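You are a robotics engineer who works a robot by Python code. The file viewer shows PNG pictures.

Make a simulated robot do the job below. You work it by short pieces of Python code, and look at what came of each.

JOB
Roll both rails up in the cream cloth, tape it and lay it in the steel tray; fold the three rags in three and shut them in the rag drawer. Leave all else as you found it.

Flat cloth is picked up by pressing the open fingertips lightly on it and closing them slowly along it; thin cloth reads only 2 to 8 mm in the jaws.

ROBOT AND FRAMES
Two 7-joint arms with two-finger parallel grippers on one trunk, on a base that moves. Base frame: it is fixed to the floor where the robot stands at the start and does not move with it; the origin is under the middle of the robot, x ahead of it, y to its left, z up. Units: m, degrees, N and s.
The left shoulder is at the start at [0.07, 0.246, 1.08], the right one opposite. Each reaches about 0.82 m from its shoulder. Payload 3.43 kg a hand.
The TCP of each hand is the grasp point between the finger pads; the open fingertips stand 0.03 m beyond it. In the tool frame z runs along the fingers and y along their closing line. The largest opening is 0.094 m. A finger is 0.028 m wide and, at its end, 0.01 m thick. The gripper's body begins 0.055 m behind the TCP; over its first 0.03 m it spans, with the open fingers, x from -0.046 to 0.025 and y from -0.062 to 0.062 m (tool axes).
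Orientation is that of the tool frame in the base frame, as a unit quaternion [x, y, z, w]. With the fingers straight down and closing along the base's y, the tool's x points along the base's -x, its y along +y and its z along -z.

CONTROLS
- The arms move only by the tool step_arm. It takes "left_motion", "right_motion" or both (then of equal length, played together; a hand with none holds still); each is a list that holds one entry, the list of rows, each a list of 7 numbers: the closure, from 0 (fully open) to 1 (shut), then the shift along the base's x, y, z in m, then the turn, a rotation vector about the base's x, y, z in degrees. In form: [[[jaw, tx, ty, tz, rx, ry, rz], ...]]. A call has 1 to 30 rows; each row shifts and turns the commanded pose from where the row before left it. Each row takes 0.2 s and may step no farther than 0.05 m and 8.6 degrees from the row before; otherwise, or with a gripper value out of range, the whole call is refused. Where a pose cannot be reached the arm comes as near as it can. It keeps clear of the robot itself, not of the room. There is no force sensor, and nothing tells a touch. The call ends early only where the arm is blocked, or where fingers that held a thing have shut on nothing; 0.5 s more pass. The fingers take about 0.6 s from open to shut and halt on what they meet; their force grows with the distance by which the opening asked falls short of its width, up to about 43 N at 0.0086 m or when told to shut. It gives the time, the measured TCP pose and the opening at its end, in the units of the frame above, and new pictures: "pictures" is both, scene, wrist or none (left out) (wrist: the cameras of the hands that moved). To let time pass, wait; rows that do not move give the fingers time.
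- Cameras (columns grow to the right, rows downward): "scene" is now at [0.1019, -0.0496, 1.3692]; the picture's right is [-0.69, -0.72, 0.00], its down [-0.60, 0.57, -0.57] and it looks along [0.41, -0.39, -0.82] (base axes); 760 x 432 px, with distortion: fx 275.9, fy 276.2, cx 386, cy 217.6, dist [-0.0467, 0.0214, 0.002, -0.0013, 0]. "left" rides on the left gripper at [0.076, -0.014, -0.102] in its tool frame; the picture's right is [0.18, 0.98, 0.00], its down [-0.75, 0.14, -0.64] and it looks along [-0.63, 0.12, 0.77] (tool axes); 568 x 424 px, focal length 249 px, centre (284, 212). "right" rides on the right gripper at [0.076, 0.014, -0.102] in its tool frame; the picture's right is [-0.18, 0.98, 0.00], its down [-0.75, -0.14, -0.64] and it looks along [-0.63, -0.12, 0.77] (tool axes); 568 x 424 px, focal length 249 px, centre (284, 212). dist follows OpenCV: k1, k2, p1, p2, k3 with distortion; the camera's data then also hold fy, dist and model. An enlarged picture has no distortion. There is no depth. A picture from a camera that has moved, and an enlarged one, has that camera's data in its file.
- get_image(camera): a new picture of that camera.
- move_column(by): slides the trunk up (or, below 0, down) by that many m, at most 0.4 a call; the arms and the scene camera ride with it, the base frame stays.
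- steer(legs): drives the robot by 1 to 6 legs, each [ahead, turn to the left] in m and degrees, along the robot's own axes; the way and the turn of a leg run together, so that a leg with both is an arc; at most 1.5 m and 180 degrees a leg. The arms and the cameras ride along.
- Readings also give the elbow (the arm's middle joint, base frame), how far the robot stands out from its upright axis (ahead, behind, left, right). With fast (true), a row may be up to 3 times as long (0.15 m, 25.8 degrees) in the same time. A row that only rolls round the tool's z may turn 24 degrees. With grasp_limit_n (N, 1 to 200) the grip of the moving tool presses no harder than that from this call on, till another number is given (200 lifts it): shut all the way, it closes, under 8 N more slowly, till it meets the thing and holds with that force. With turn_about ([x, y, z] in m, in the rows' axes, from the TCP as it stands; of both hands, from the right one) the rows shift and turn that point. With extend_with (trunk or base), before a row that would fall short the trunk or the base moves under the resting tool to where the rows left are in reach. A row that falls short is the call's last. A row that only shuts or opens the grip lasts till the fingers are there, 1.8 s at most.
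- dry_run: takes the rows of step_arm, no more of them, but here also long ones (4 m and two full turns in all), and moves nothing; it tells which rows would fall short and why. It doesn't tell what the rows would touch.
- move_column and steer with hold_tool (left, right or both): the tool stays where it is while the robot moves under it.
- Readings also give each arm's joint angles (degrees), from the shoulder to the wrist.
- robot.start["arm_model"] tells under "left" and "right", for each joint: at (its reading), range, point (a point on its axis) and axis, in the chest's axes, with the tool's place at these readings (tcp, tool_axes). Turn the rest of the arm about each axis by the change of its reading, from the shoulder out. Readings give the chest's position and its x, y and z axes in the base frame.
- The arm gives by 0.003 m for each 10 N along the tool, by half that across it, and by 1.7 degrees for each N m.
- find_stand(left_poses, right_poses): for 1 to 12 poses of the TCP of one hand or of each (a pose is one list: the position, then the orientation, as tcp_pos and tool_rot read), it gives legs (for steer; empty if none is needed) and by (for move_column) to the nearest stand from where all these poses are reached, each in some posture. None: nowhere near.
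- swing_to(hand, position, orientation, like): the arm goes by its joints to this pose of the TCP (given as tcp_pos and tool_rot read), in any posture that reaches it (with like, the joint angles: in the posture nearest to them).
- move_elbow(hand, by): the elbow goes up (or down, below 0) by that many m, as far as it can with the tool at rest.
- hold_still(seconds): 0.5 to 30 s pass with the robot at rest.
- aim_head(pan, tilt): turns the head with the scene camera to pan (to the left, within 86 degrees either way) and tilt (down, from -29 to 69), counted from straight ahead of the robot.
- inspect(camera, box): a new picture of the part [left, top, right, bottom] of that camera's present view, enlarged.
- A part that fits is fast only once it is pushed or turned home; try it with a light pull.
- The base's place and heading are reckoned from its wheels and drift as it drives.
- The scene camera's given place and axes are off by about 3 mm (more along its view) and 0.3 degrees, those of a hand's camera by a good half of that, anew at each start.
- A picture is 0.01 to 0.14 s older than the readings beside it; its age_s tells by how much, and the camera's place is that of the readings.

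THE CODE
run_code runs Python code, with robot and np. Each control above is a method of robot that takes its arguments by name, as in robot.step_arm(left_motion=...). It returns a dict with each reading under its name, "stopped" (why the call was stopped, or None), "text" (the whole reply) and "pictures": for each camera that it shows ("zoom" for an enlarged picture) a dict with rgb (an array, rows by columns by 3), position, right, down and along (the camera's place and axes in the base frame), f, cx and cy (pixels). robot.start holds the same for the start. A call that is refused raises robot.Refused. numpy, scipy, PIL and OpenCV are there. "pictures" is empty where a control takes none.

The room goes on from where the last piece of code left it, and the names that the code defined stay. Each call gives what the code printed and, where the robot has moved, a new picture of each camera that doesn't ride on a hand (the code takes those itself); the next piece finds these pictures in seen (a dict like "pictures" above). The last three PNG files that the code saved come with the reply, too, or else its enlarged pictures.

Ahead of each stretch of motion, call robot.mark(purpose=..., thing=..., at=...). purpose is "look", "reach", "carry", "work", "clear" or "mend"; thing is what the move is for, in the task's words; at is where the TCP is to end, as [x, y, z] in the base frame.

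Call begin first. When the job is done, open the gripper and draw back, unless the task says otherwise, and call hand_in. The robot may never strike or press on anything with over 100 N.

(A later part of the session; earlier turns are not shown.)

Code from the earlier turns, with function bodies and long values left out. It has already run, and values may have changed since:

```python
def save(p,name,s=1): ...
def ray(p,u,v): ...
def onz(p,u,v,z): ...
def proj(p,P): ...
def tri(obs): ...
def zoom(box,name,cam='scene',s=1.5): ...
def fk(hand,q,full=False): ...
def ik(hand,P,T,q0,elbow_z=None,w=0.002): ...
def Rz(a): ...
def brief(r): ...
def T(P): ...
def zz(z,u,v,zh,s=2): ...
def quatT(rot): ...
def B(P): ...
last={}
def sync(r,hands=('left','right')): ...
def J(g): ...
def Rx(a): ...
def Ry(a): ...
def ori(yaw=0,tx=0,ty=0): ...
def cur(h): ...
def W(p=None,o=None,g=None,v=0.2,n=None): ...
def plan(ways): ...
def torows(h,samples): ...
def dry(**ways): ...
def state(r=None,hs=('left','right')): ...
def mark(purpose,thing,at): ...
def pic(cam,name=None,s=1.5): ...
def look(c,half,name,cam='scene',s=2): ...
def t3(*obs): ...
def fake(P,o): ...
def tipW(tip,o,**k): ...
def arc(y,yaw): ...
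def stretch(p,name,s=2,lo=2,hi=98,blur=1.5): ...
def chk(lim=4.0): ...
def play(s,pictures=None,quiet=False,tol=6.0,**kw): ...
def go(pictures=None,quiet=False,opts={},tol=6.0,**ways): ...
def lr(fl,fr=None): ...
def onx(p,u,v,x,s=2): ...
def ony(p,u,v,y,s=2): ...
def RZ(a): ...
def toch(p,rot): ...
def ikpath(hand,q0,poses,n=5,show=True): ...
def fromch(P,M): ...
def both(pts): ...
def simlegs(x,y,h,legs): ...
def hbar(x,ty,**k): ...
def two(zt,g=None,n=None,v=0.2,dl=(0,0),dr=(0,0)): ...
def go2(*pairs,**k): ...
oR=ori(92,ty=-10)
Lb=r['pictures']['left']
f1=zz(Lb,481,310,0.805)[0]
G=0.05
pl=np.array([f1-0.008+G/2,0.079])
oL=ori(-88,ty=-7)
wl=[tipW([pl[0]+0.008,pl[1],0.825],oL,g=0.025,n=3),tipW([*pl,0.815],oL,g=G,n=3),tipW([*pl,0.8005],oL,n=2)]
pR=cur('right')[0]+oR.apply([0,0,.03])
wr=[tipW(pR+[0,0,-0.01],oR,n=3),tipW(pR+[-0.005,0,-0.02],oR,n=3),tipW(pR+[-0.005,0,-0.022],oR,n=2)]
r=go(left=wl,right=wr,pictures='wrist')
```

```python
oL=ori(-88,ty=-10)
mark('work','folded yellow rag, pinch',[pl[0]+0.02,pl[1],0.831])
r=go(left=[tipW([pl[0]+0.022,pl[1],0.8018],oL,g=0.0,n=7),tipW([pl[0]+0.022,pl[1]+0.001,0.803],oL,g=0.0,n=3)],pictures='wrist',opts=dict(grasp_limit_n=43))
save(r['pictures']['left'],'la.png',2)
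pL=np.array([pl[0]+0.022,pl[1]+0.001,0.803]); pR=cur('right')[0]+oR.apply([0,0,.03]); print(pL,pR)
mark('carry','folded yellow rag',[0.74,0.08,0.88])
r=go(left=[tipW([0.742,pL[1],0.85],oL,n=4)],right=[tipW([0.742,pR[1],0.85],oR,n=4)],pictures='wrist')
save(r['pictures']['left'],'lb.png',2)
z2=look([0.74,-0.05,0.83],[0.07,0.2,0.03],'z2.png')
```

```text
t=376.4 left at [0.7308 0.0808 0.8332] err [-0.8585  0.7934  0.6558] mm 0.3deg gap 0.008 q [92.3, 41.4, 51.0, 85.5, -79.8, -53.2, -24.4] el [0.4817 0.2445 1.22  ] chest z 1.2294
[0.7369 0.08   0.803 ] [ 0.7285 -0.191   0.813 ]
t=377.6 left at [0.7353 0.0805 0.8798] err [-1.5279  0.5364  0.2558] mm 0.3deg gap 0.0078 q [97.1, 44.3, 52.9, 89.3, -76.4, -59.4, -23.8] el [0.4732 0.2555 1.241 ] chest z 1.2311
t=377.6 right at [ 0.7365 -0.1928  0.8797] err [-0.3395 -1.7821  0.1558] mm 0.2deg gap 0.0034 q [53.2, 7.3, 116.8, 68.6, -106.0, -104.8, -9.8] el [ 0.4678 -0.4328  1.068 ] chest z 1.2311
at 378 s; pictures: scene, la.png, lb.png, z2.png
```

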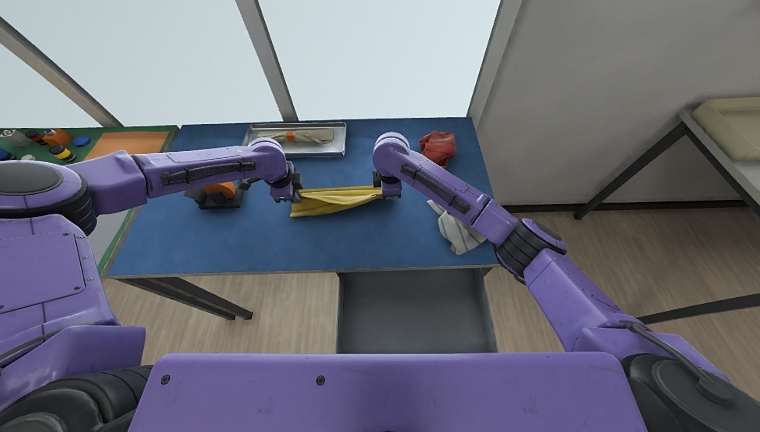

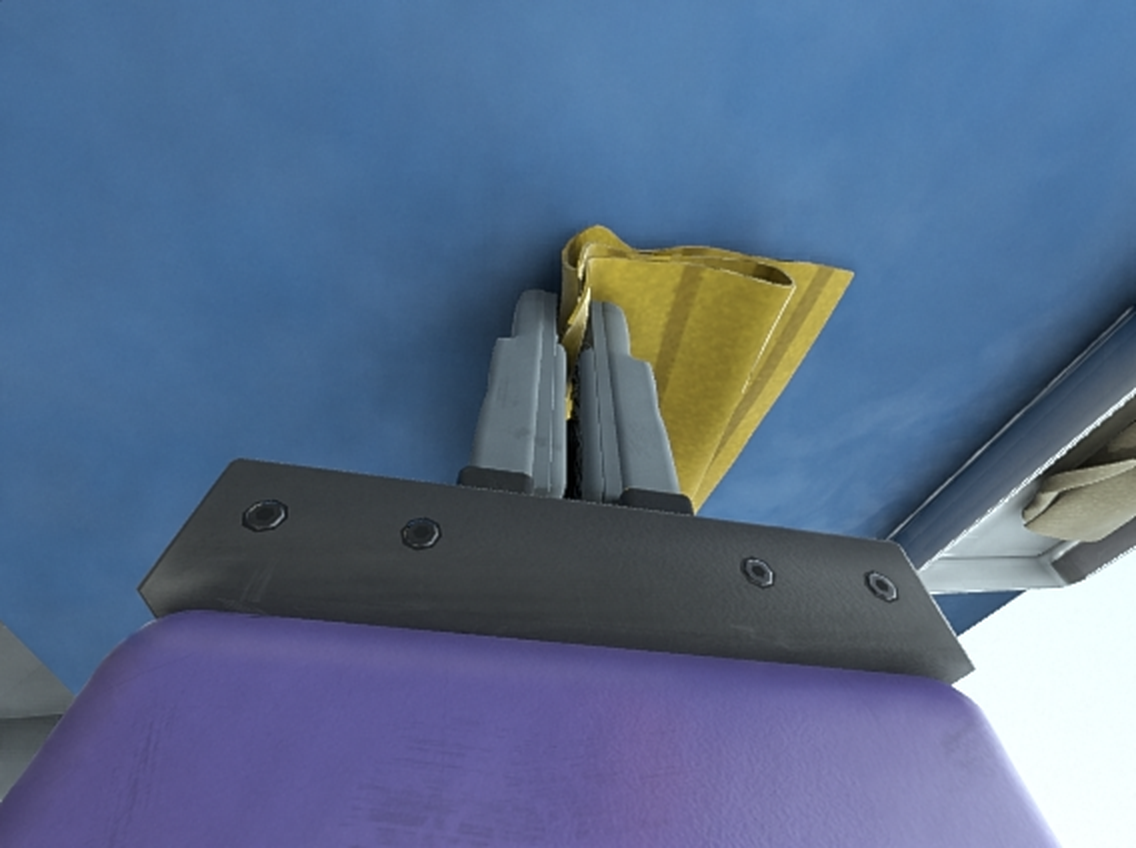

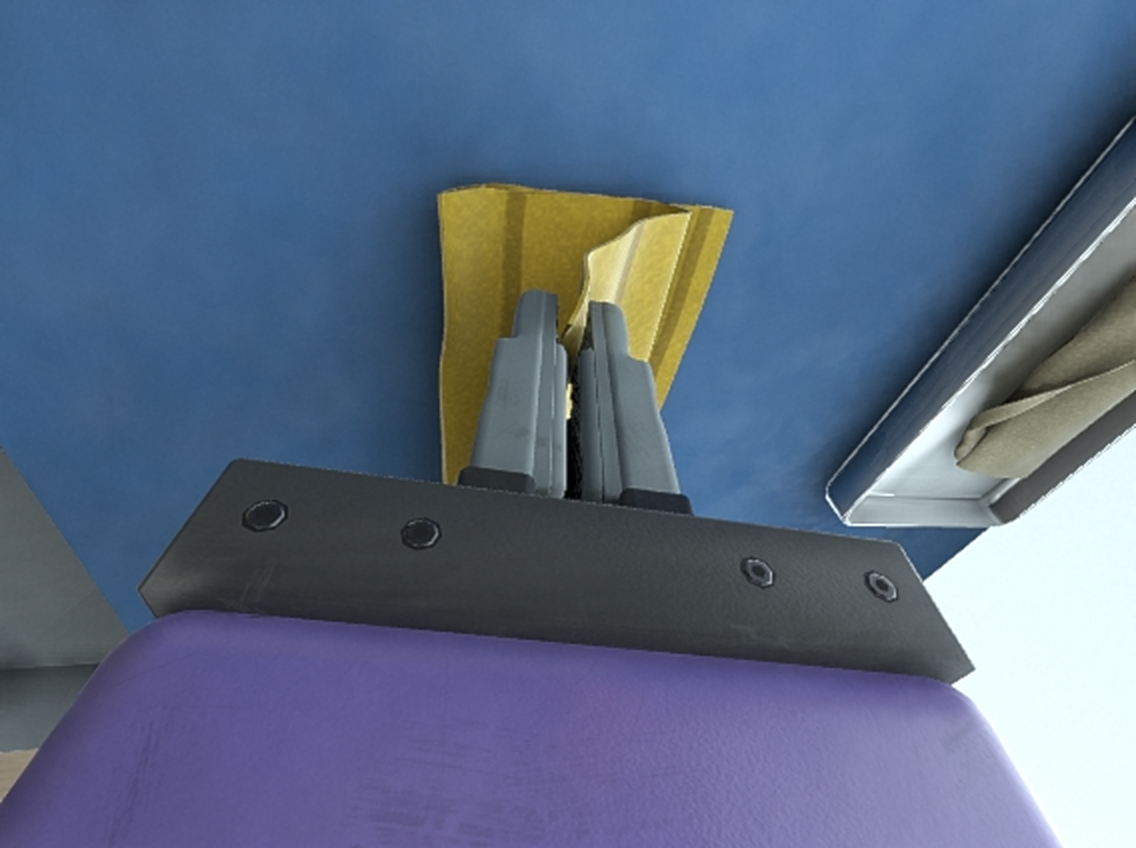

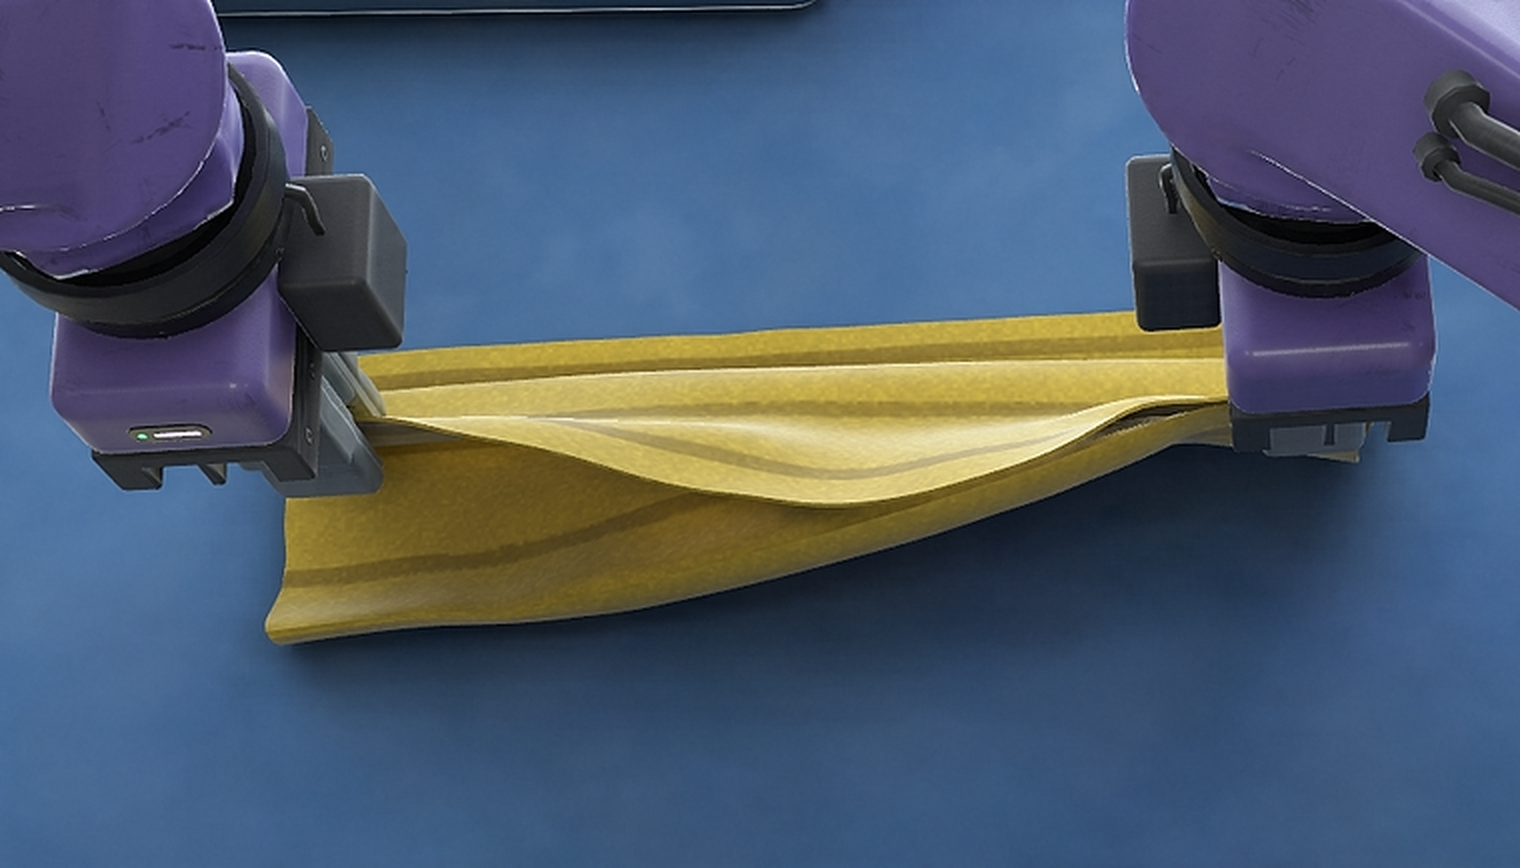

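```python
Lb=r['pictures']['left']
print([np.round(zz(Lb,u,v,0.805),3) for u,v in ((440,195),(443,310),(443,430),(733,211),(692,211))])
f1=zz(Lb,443,310,0.805)[0]
xf=f1+0.052; G=0.06; oL=ori(-88,ty=-5)
mark('mend','folded yellow rag, near edge',[xf-G/2,0.079,0.831])
wl=[tipW([xf+0.002,0.079,0.812],ori(-88,ty=-8),n=3),tipW([xf-G/2,0.079,0.812],oL,g=G,n=5),tipW([xf-G/2,0.079,0.8012],oL,n=2)]
wr=[tipW([0.735,pR[1],0.818],oR,n=3),tipW([0.735,pR[1],0.815],oR,n=5),tipW([0.735,pR[1],0.815],oR,n=2)]
r=go(left=wl,right=wr,pictures='wrist')
Lb=r['pictures']['left'];save(Lb,'lb.png',2)
z2=look([0.74,-0.05,0.83],[0.07,0.2,0.03],'z2.png')
```

```text
[array([0.7  , 0.104, 0.805]), array([0.703, 0.062, 0.805]), array([0.707, 0.001, 0.805]), array([0.803, 0.115, 0.805]), array([0.787, 0.113, 0.805])]
t=380.0 left at [0.7223 0.0793 0.8343] err [-0.4893  0.3321  3.2142] mm 0.2deg gap 0.0598 q [90.9, 40.7, 53.2, 83.0, -72.4, -59.1, -27.7] el [0.4837 0.2409 1.216 ] chest z 1.2305
t=380.0 right at [ 0.729  -0.1929  0.8453] err [-0.8114 -1.8898  0.7558] mm 0.1deg gap 0.0034 q [50.6, 7.0, 115.4, 66.5, -110.0, -99.5, -12.1] el [ 0.4606 -0.4297  1.056 ] chest z 1.2305
at 380 s; pictures: scene, lb.png, z2.png
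```

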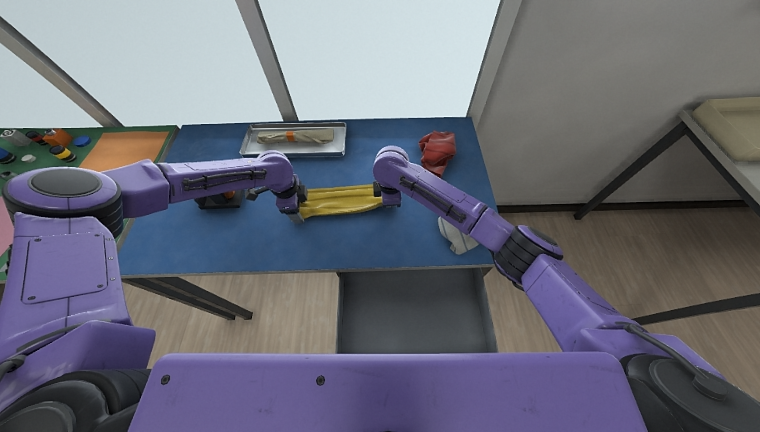

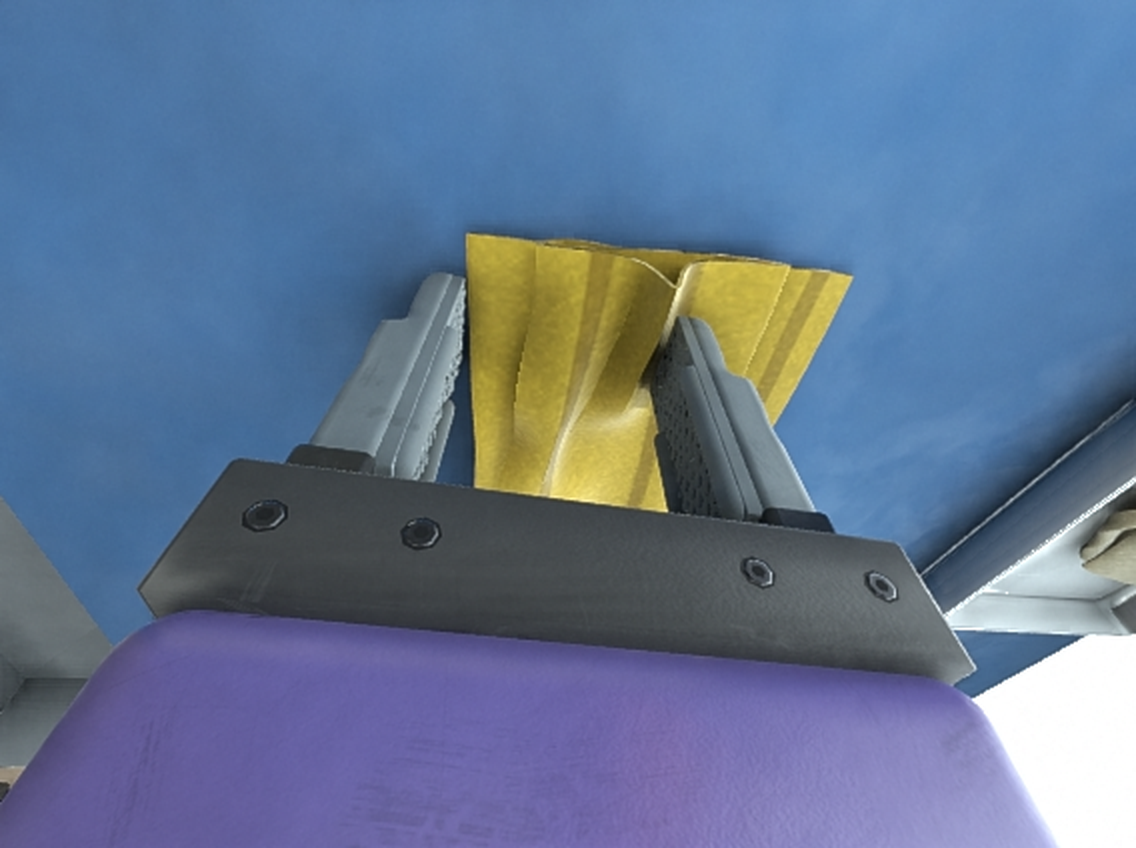

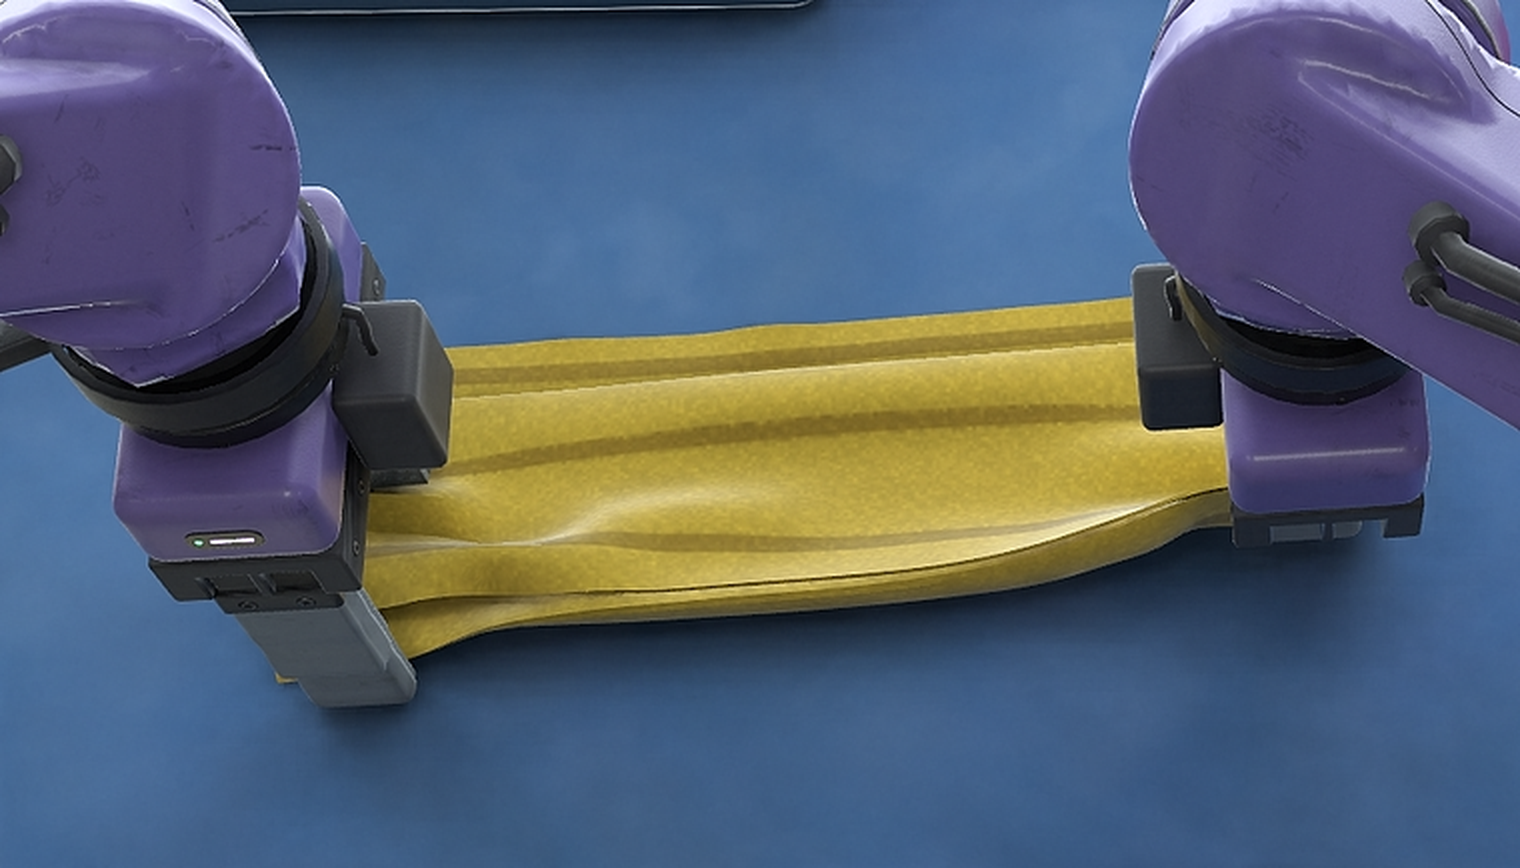

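```python
mark('work','folded yellow rag, pinch',[xf,0.079,0.831])
r=go(left=[tipW([xf-0.013,0.079,0.8008],ori(-88,ty=-6),g=0.026,n=6)],pictures='wrist')
save(r['pictures']['left'],'la.png',2)
oL=ori(-88,ty=-8)
r=go(left=[tipW([xf-0.002,0.079,0.801],oL,g=0.0,n=5),tipW([xf-0.002,0.08,0.803],oL,g=0.0,n=3)],pictures='wrist')
save(r['pictures']['left'],'lb.png',2)
```

```text
t=381.4 left at [0.7371 0.0788 0.8326] err [-2.1153 -0.2087  1.9643] mm 0.2deg gap 0.0258 q [90.0, 38.7, 53.6, 79.4, -71.6, -58.4, -29.3] el [0.4894 0.2322 1.213 ] chest z 1.2304
t=383.5 left at [0.7479 0.0795 0.8336] err [-1.3531 -0.4599  0.892 ] mm 0.1deg gap 0.0069 q [90.1, 38.2, 53.5, 78.5, -73.2, -56.5, -29.5] el [0.491  0.2305 1.213 ] chest z 1.2303
at 383 s; pictures: scene, la.png, lb.png
```

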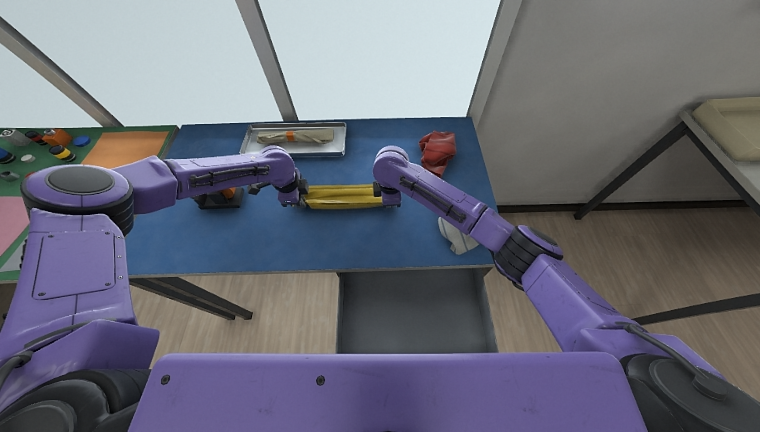

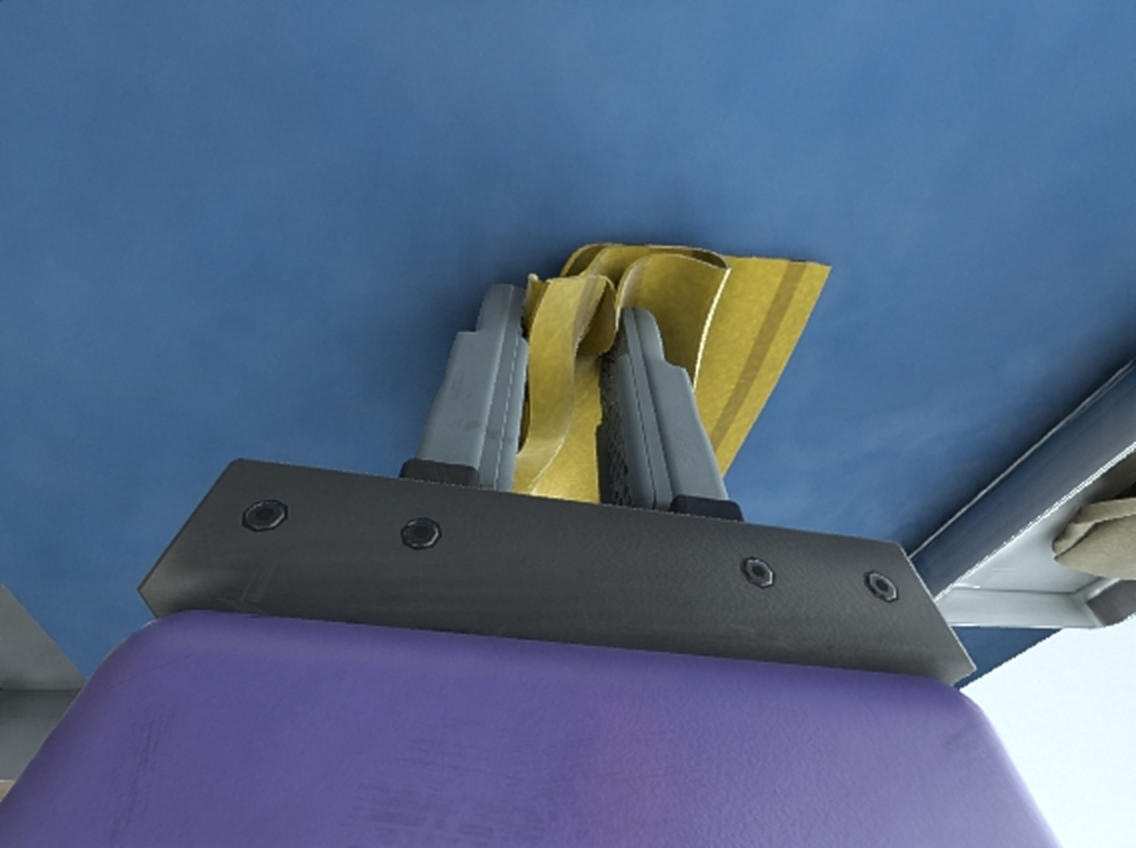

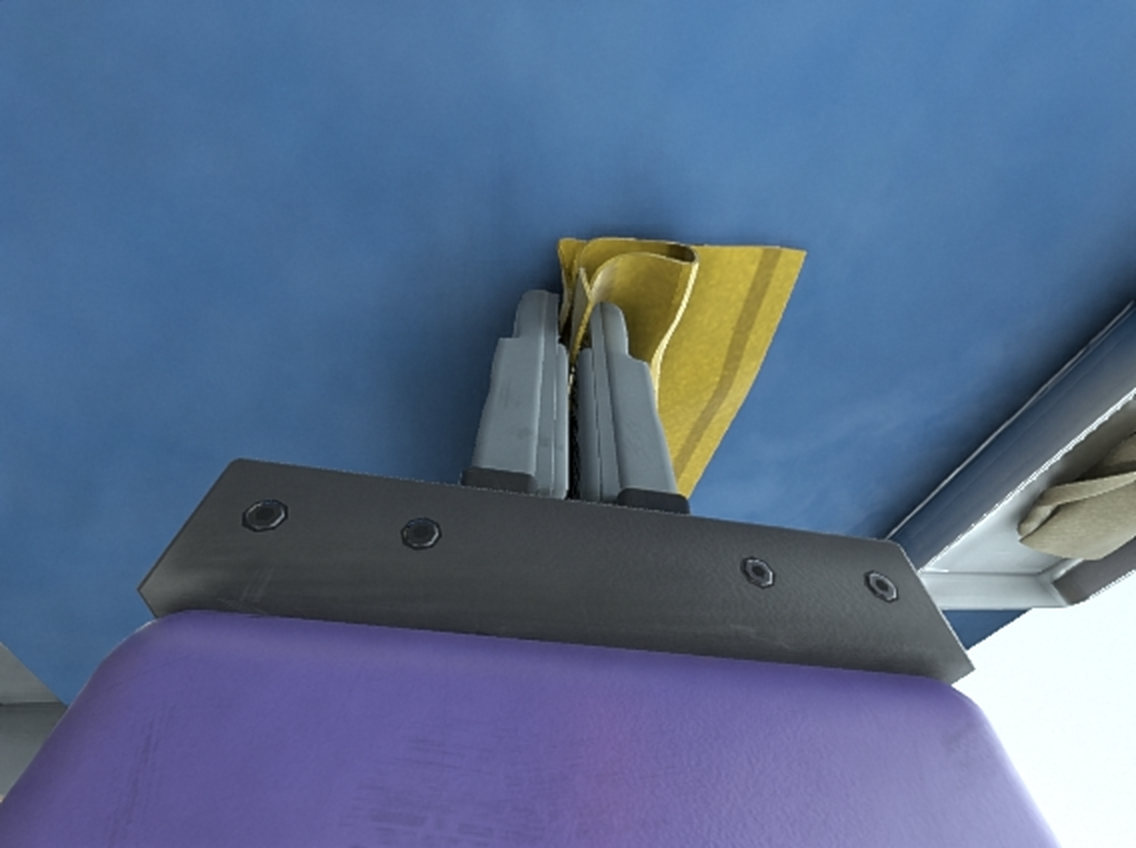

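```python
oL=ori(-88,ty=-10)
mark('carry','folded yellow rag',[0.74,0.08,0.90])
r=go(left=[tipW([0.745,0.08,0.87],oL,n=5)],right=[tipW([0.742,pR[1],0.875],oR,n=5)],pictures='wrist')
save(r['pictures']['left'],'lb.png',2);save(r['pictures']['right'],'rb.png',2)
z2=look([0.74,-0.05,0.84],[0.07,0.2,0.04],'z2.png')
```

```text
t=385.0 left at [0.739  0.0796 0.8999] err [-0.8265 -0.3578  0.3558] mm 0.1deg gap 0.0067 q [99.7, 44.6, 53.1, 89.9, -73.5, -62.2, -23.8] el [0.4717 0.2572 1.25  ] chest z 1.2302
t=385.0 right at [ 0.7362 -0.1926  0.9048] err [-0.5877 -1.6464  0.2558] mm 0.1deg gap 0.0034 q [54.9, 8.0, 117.6, 71.4, -102.4, -109.2, -6.8] el [ 0.473  -0.4365  1.075 ] chest z 1.2302
at 385 s; pictures: scene, lb.png, rb.png, z2.png
```

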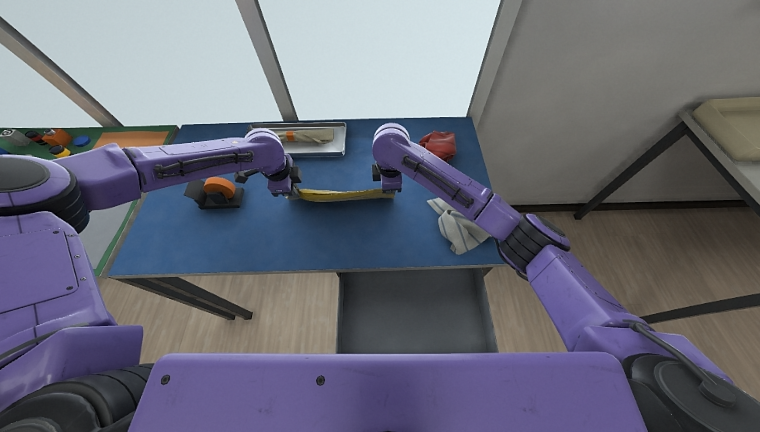

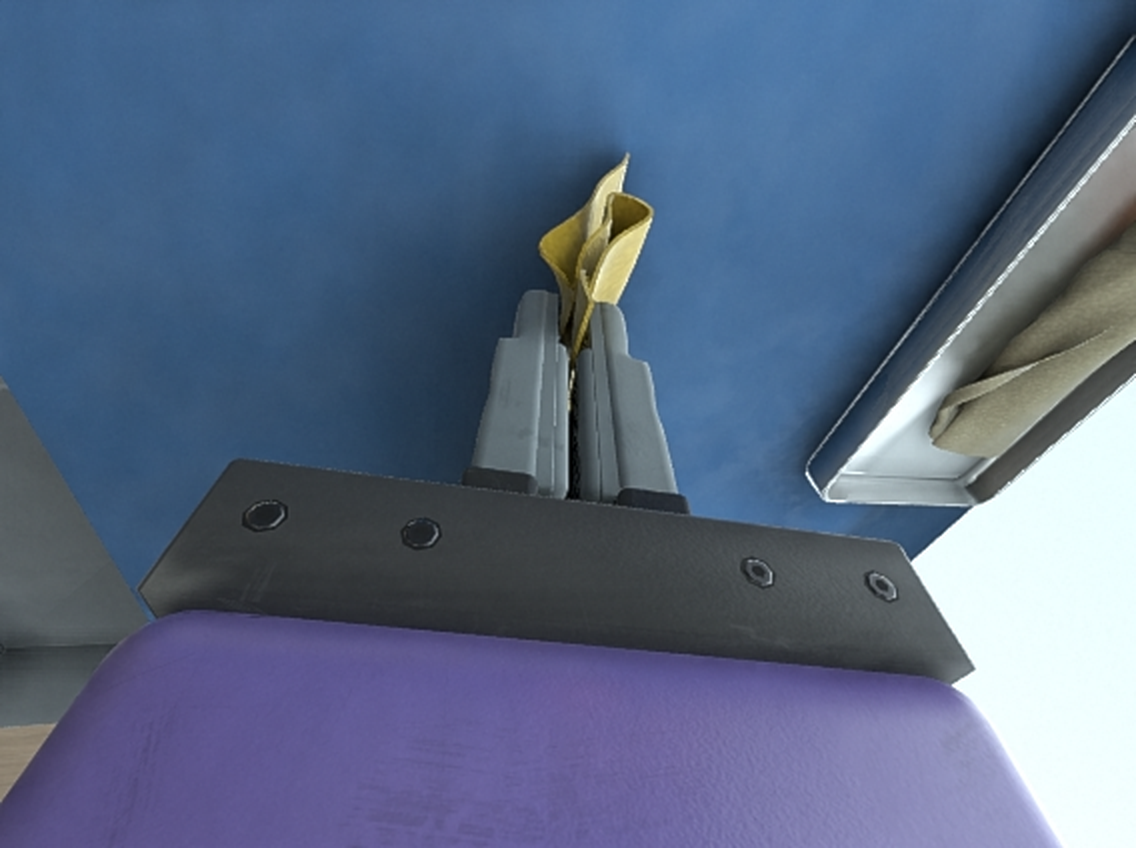

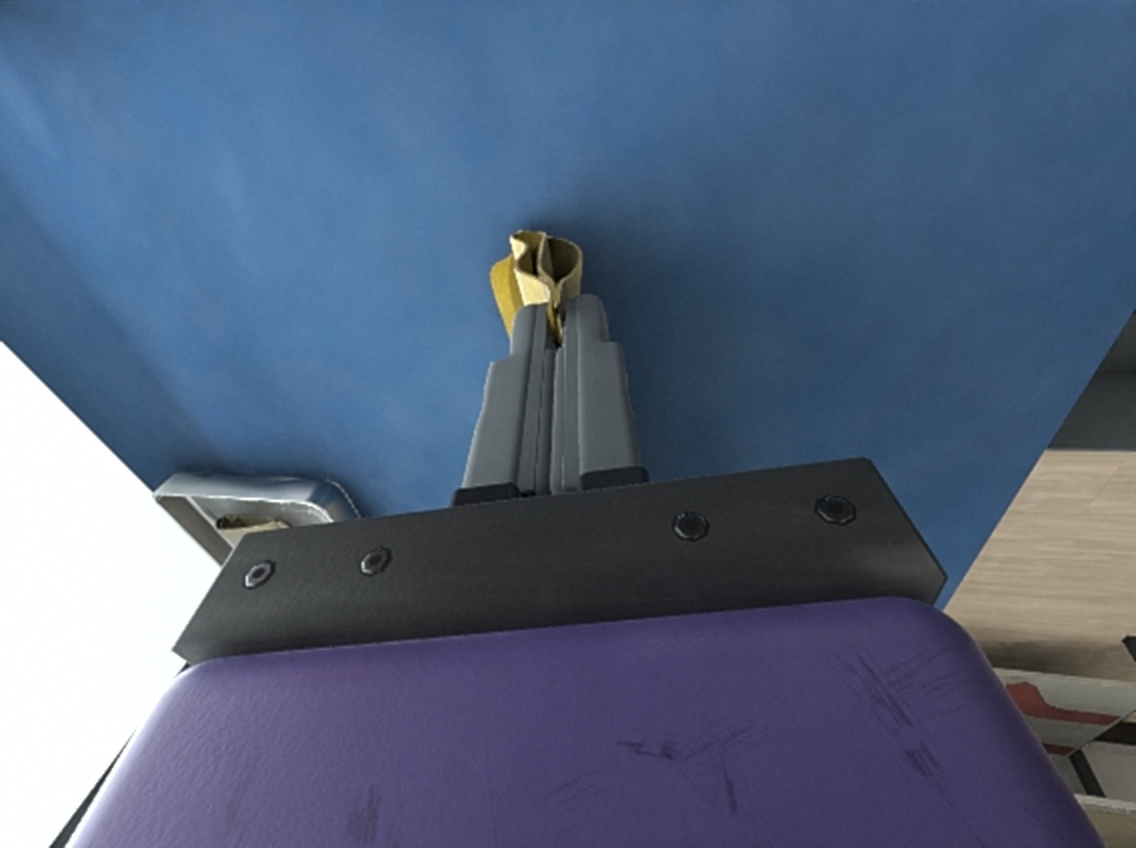

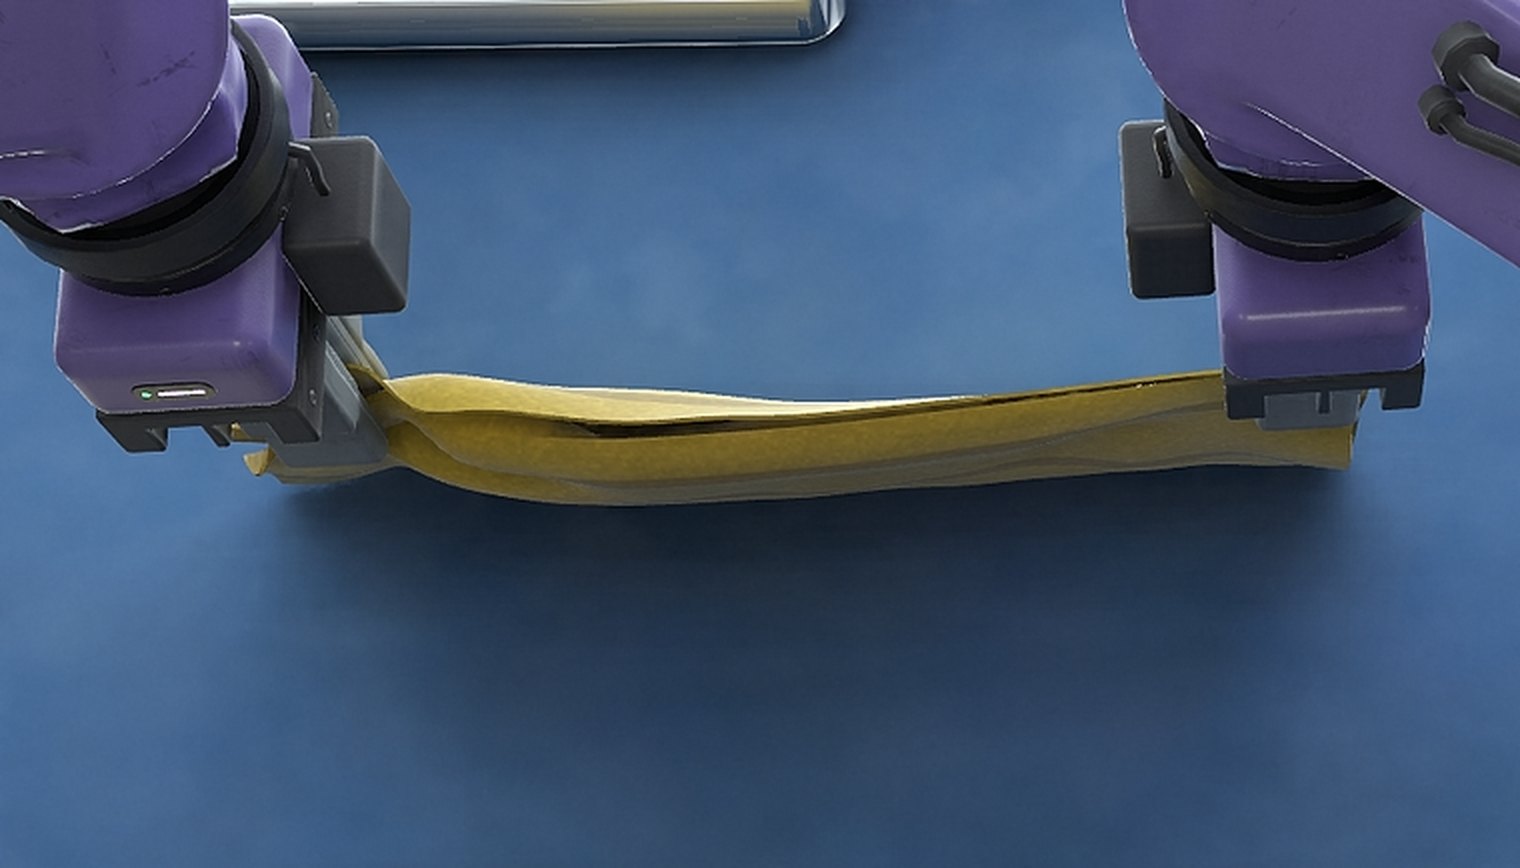

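```python
SP=0.272
def pair(x,yl_,zt,ty,n=None,g=None,v=0.2,dzr=0.0):
    return (tipW([x,yl_,zt],ori(-90,ty=ty),n=n,g=g,v=v),tipW([x,yl_-SP,zt+dzr],ori(90,ty=ty),n=n,g=g,v=v))
ps=[pair(0.64,0.045,0.895,-5,n=4),pair(0.535,-0.03,0.895,0,n=4),pair(0.505,-0.115,0.86,0,n=4),pair(0.505,-0.122,0.775,-8,n=3)]
print(dry(left=[p[0] for p in ps],right=[p[1] for p in ps]))
q=ikpath('right',last['right_joint angles'],[([0.742,-0.19,0.875],ori(90,ty=-10)),([0.535,-0.30,0.895],ori(90)),([0.505,-0.39,0.86],ori(90)),([0.468,-0.39,0.695],ori(90,ty=-10))],n=2)
q=ikpath('left',last['left_joint angles'],[([0.745,0.08,0.87],ori(-90,ty=-10)),([0.535,-0.03,0.895],ori(-90)),([0.505,-0.12,0.86],ori(-90)),([0.468,-0.12,0.695],ori(-90,ty=-10))],n=2)
```

```text
dry 15 rows: every row is in reach
None
[ 0.639 -0.245  0.885] [  50.   27.  114.  101.  -88. -119.   12.] 0.0 [ 0.29 -0.35 -0.16]
[ 0.535 -0.3    0.895] [  47.   45.  113.  124.  -79. -121.   21.] 0.0 [ 0.24 -0.43 -0.15]
[ 0.52  -0.345  0.878] [  41.   54.  115.  128.  -84. -114.   13.] 0.0 [ 0.2  -0.47 -0.14]
[ 0.505 -0.39   0.86 ] [  36.   64.  117.  131.  -89. -104.    3.] 0.0 [ 0.17 -0.5  -0.11]
[ 0.487 -0.39   0.778] [  26.   63.  111.  127. -113.  -88.   -1.] 0.0 [ 0.15 -0.49 -0.14]
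[ 0.468 -0.39   0.695] [  18.   59.  106.  117. -135.  -74.   -1.] 0.0 [ 0.13 -0.48 -0.16]
[0.64  0.025 0.883] [106.  47.  49. 111. -77. -67.  -6.] 0.0 [0.28 0.44 0.04]
[ 0.535 -0.03   0.895] [110.  43.  48. 128. -76. -70.  12.] 0.0 [0.29 0.43 0.06]
[ 0.52  -0.075  0.878] [105.  33.  51. 125. -79. -68.  20.] 0.0 [0.32 0.38 0.05]
[ 0.505 -0.12   0.86 ] [101.  23.  53. 121. -80. -67.  27.] 0.0 [0.34 0.34 0.04]
[ 0.487 -0.12   0.778] [  89.   18.   48.  117. -102.  -65.   40.] 0.0 [ 0.35  0.31 -0.03]
[ 0.468 -0.12   0.695] [  75.   13.   44.  107. -119.  -66.   50.] 0.0 [ 0.34  0.29 -0.09]
at 385 s; pictures: scene
```

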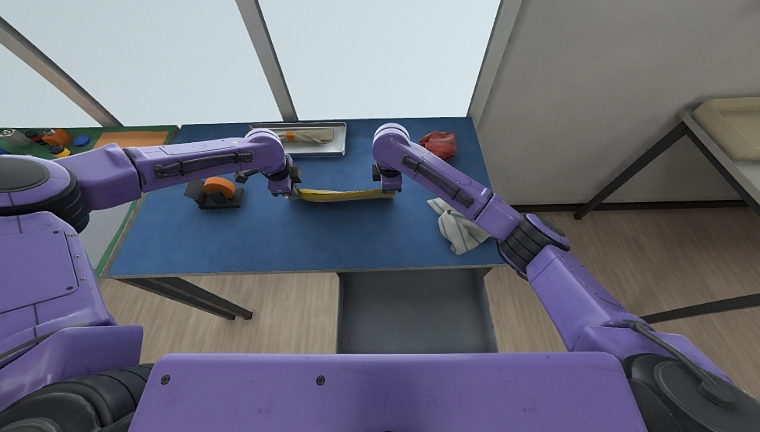

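```python
mark('carry','folded yellow rag into the drawer',[0.50,-0.122,0.805])
r=go2(*ps,pictures='wrist')
Lb=r['pictures']['left'];Rb=r['pictures']['right']
save(Lb,'lb.png',2);save(Rb,'rb.png',2)
z2=look([0.48,-0.25,0.73],[0.08,0.23,0.05],'z2.png')
```

```text
t=389.7 left at [ 0.5004 -0.1226  0.8052] err [-0.3801 -0.5798  0.492 ] mm 0.2deg gap 0.0067 q [89.1, 16.6, 47.3, 115.0, -103.9, -64.8, 41.1] el [0.5288 0.1301 1.207 ] chest z 1.2309
t=389.7 right at [ 0.4998 -0.3952  0.8054] err [-1.0648 -1.1973  0.692 ] mm 0.4deg gap 0.0034 q [18.5, 61.2, 119.3, 125.2, -116.7, -88.8, -4.0] el [ 0.2858 -0.6582  1.082 ] chest z 1.2309
at 391 s; pictures: scene, lb.png, rb.png, z2.png
```

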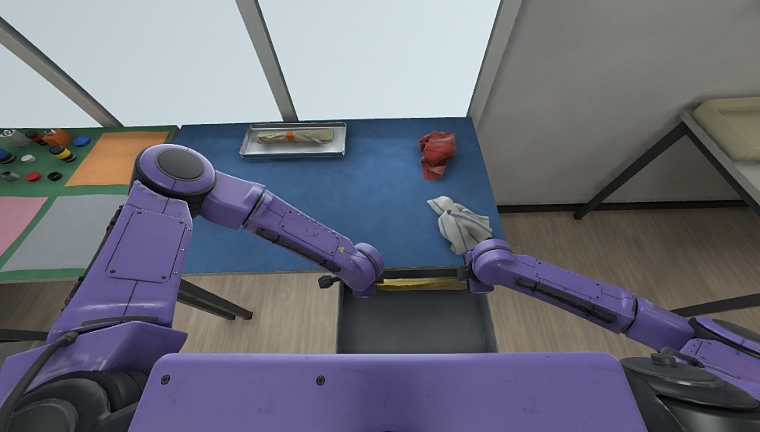

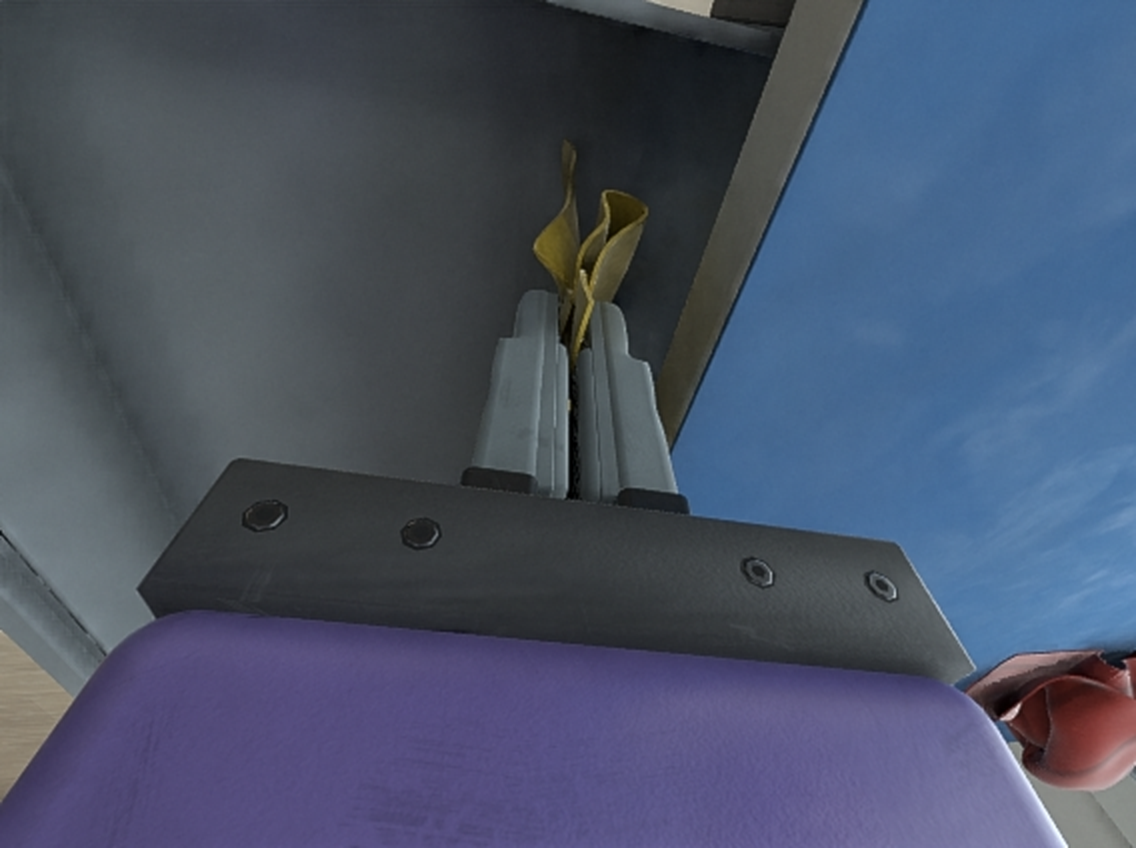

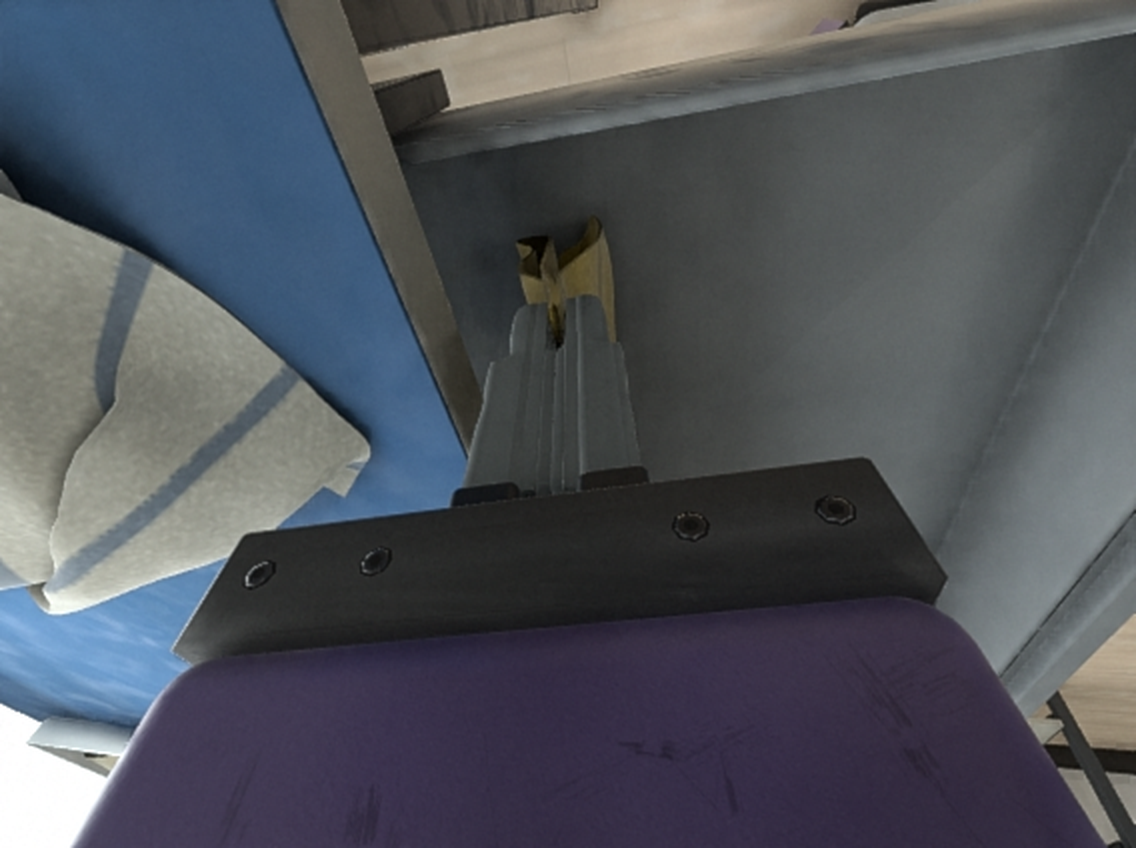

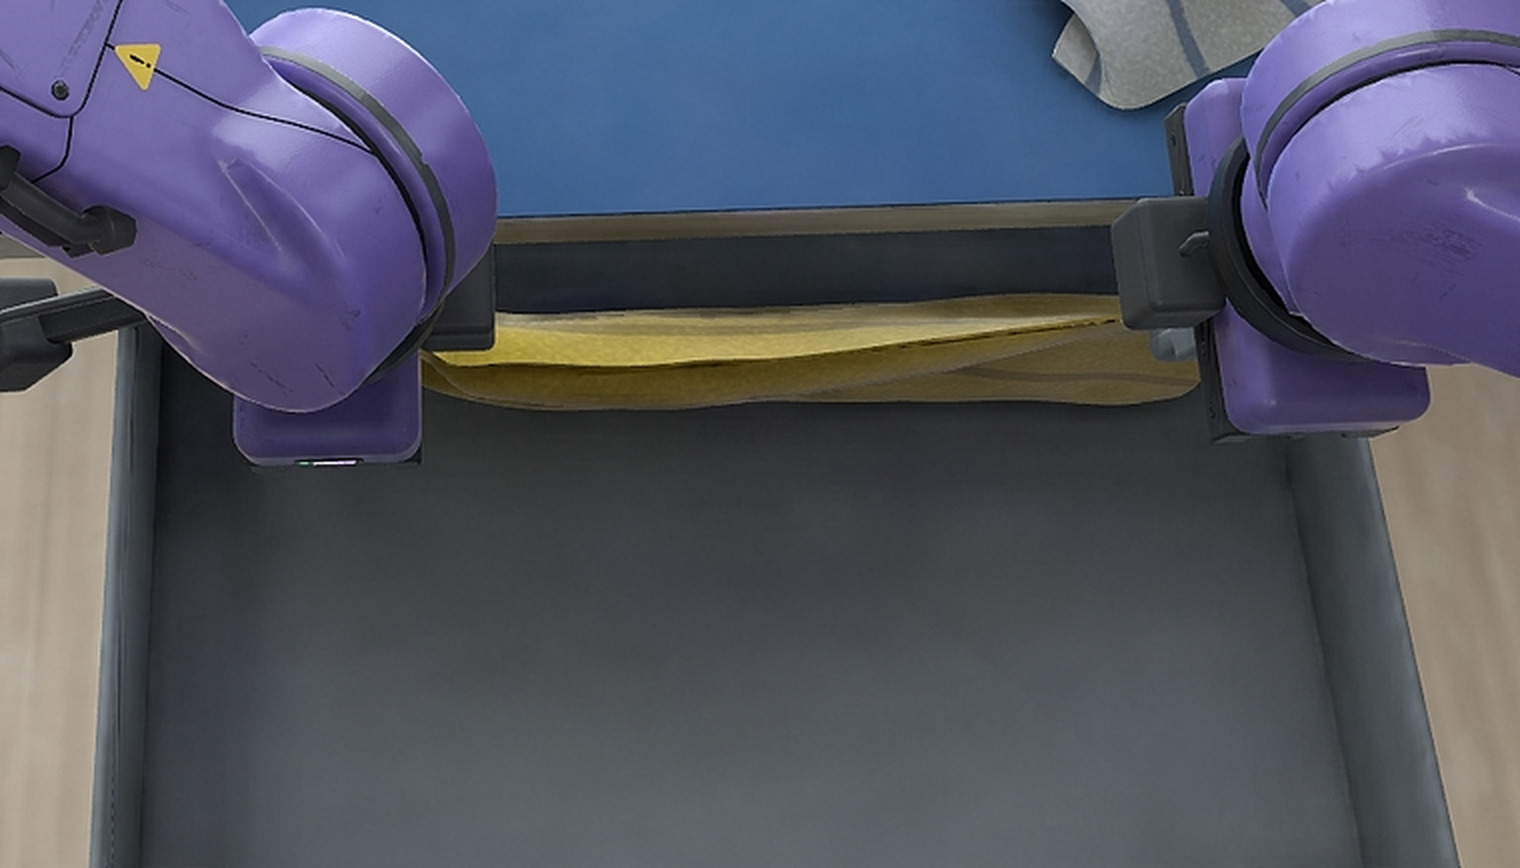

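```python
def pairx(xl,xr,zt,ty,n=None,g=None,gl=None,yl_=-0.122,yr_=-0.394):
    return (tipW([xl,yl_,zt],ori(-90,ty=ty),n=n,g=(gl if gl is not None else g)),tipW([xr,yr_,zt],ori(90,ty=ty),n=n,g=g))
ps=[pairx(0.495,0.495,0.762,-12,n=2),pairx(0.465,0.462,0.745,-16,n=3),pairx(0.44,0.428,0.705,-14,n=4)]
print(dry(left=[p[0] for p in ps],right=[p[1] for p in ps]))
mark('carry','folded yellow rag into the drawer',[0.433,-0.122,0.734])
r=go2(*ps,pictures='wrist')
Lb=r['pictures']['left'];Rb=r['pictures']['right']
save(Lb,'lb.png',2);save(Rb,'rb.png',2)
z2=look([0.46,-0.25,0.71],[0.08,0.23,0.04],'z2.png')
```

```text
dry 9 rows: every row is in reach
None
t=396.4 left at [ 0.4321 -0.1226  0.7346] err [-0.6496 -0.623   0.4911] mm 0.1deg gap 0.0067 q [75.4, 9.4, 41.0, 112.6, -123.3, -72.7, 63.1] el [0.5187 0.0969 1.136 ] chest z 1.2307
t=396.4 right at [ 0.4192 -0.3962  0.7348] err [-1.5529 -2.2195  0.6911] mm 0.1deg gap 0.0034 q [5.4, 63.5, 110.9, 124.7, -148.2, -72.5, 3.5] el [ 0.2452 -0.6617  1.079 ] chest z 1.2307
at 397 s; pictures: scene, lb.png, rb.png, z2.png
```

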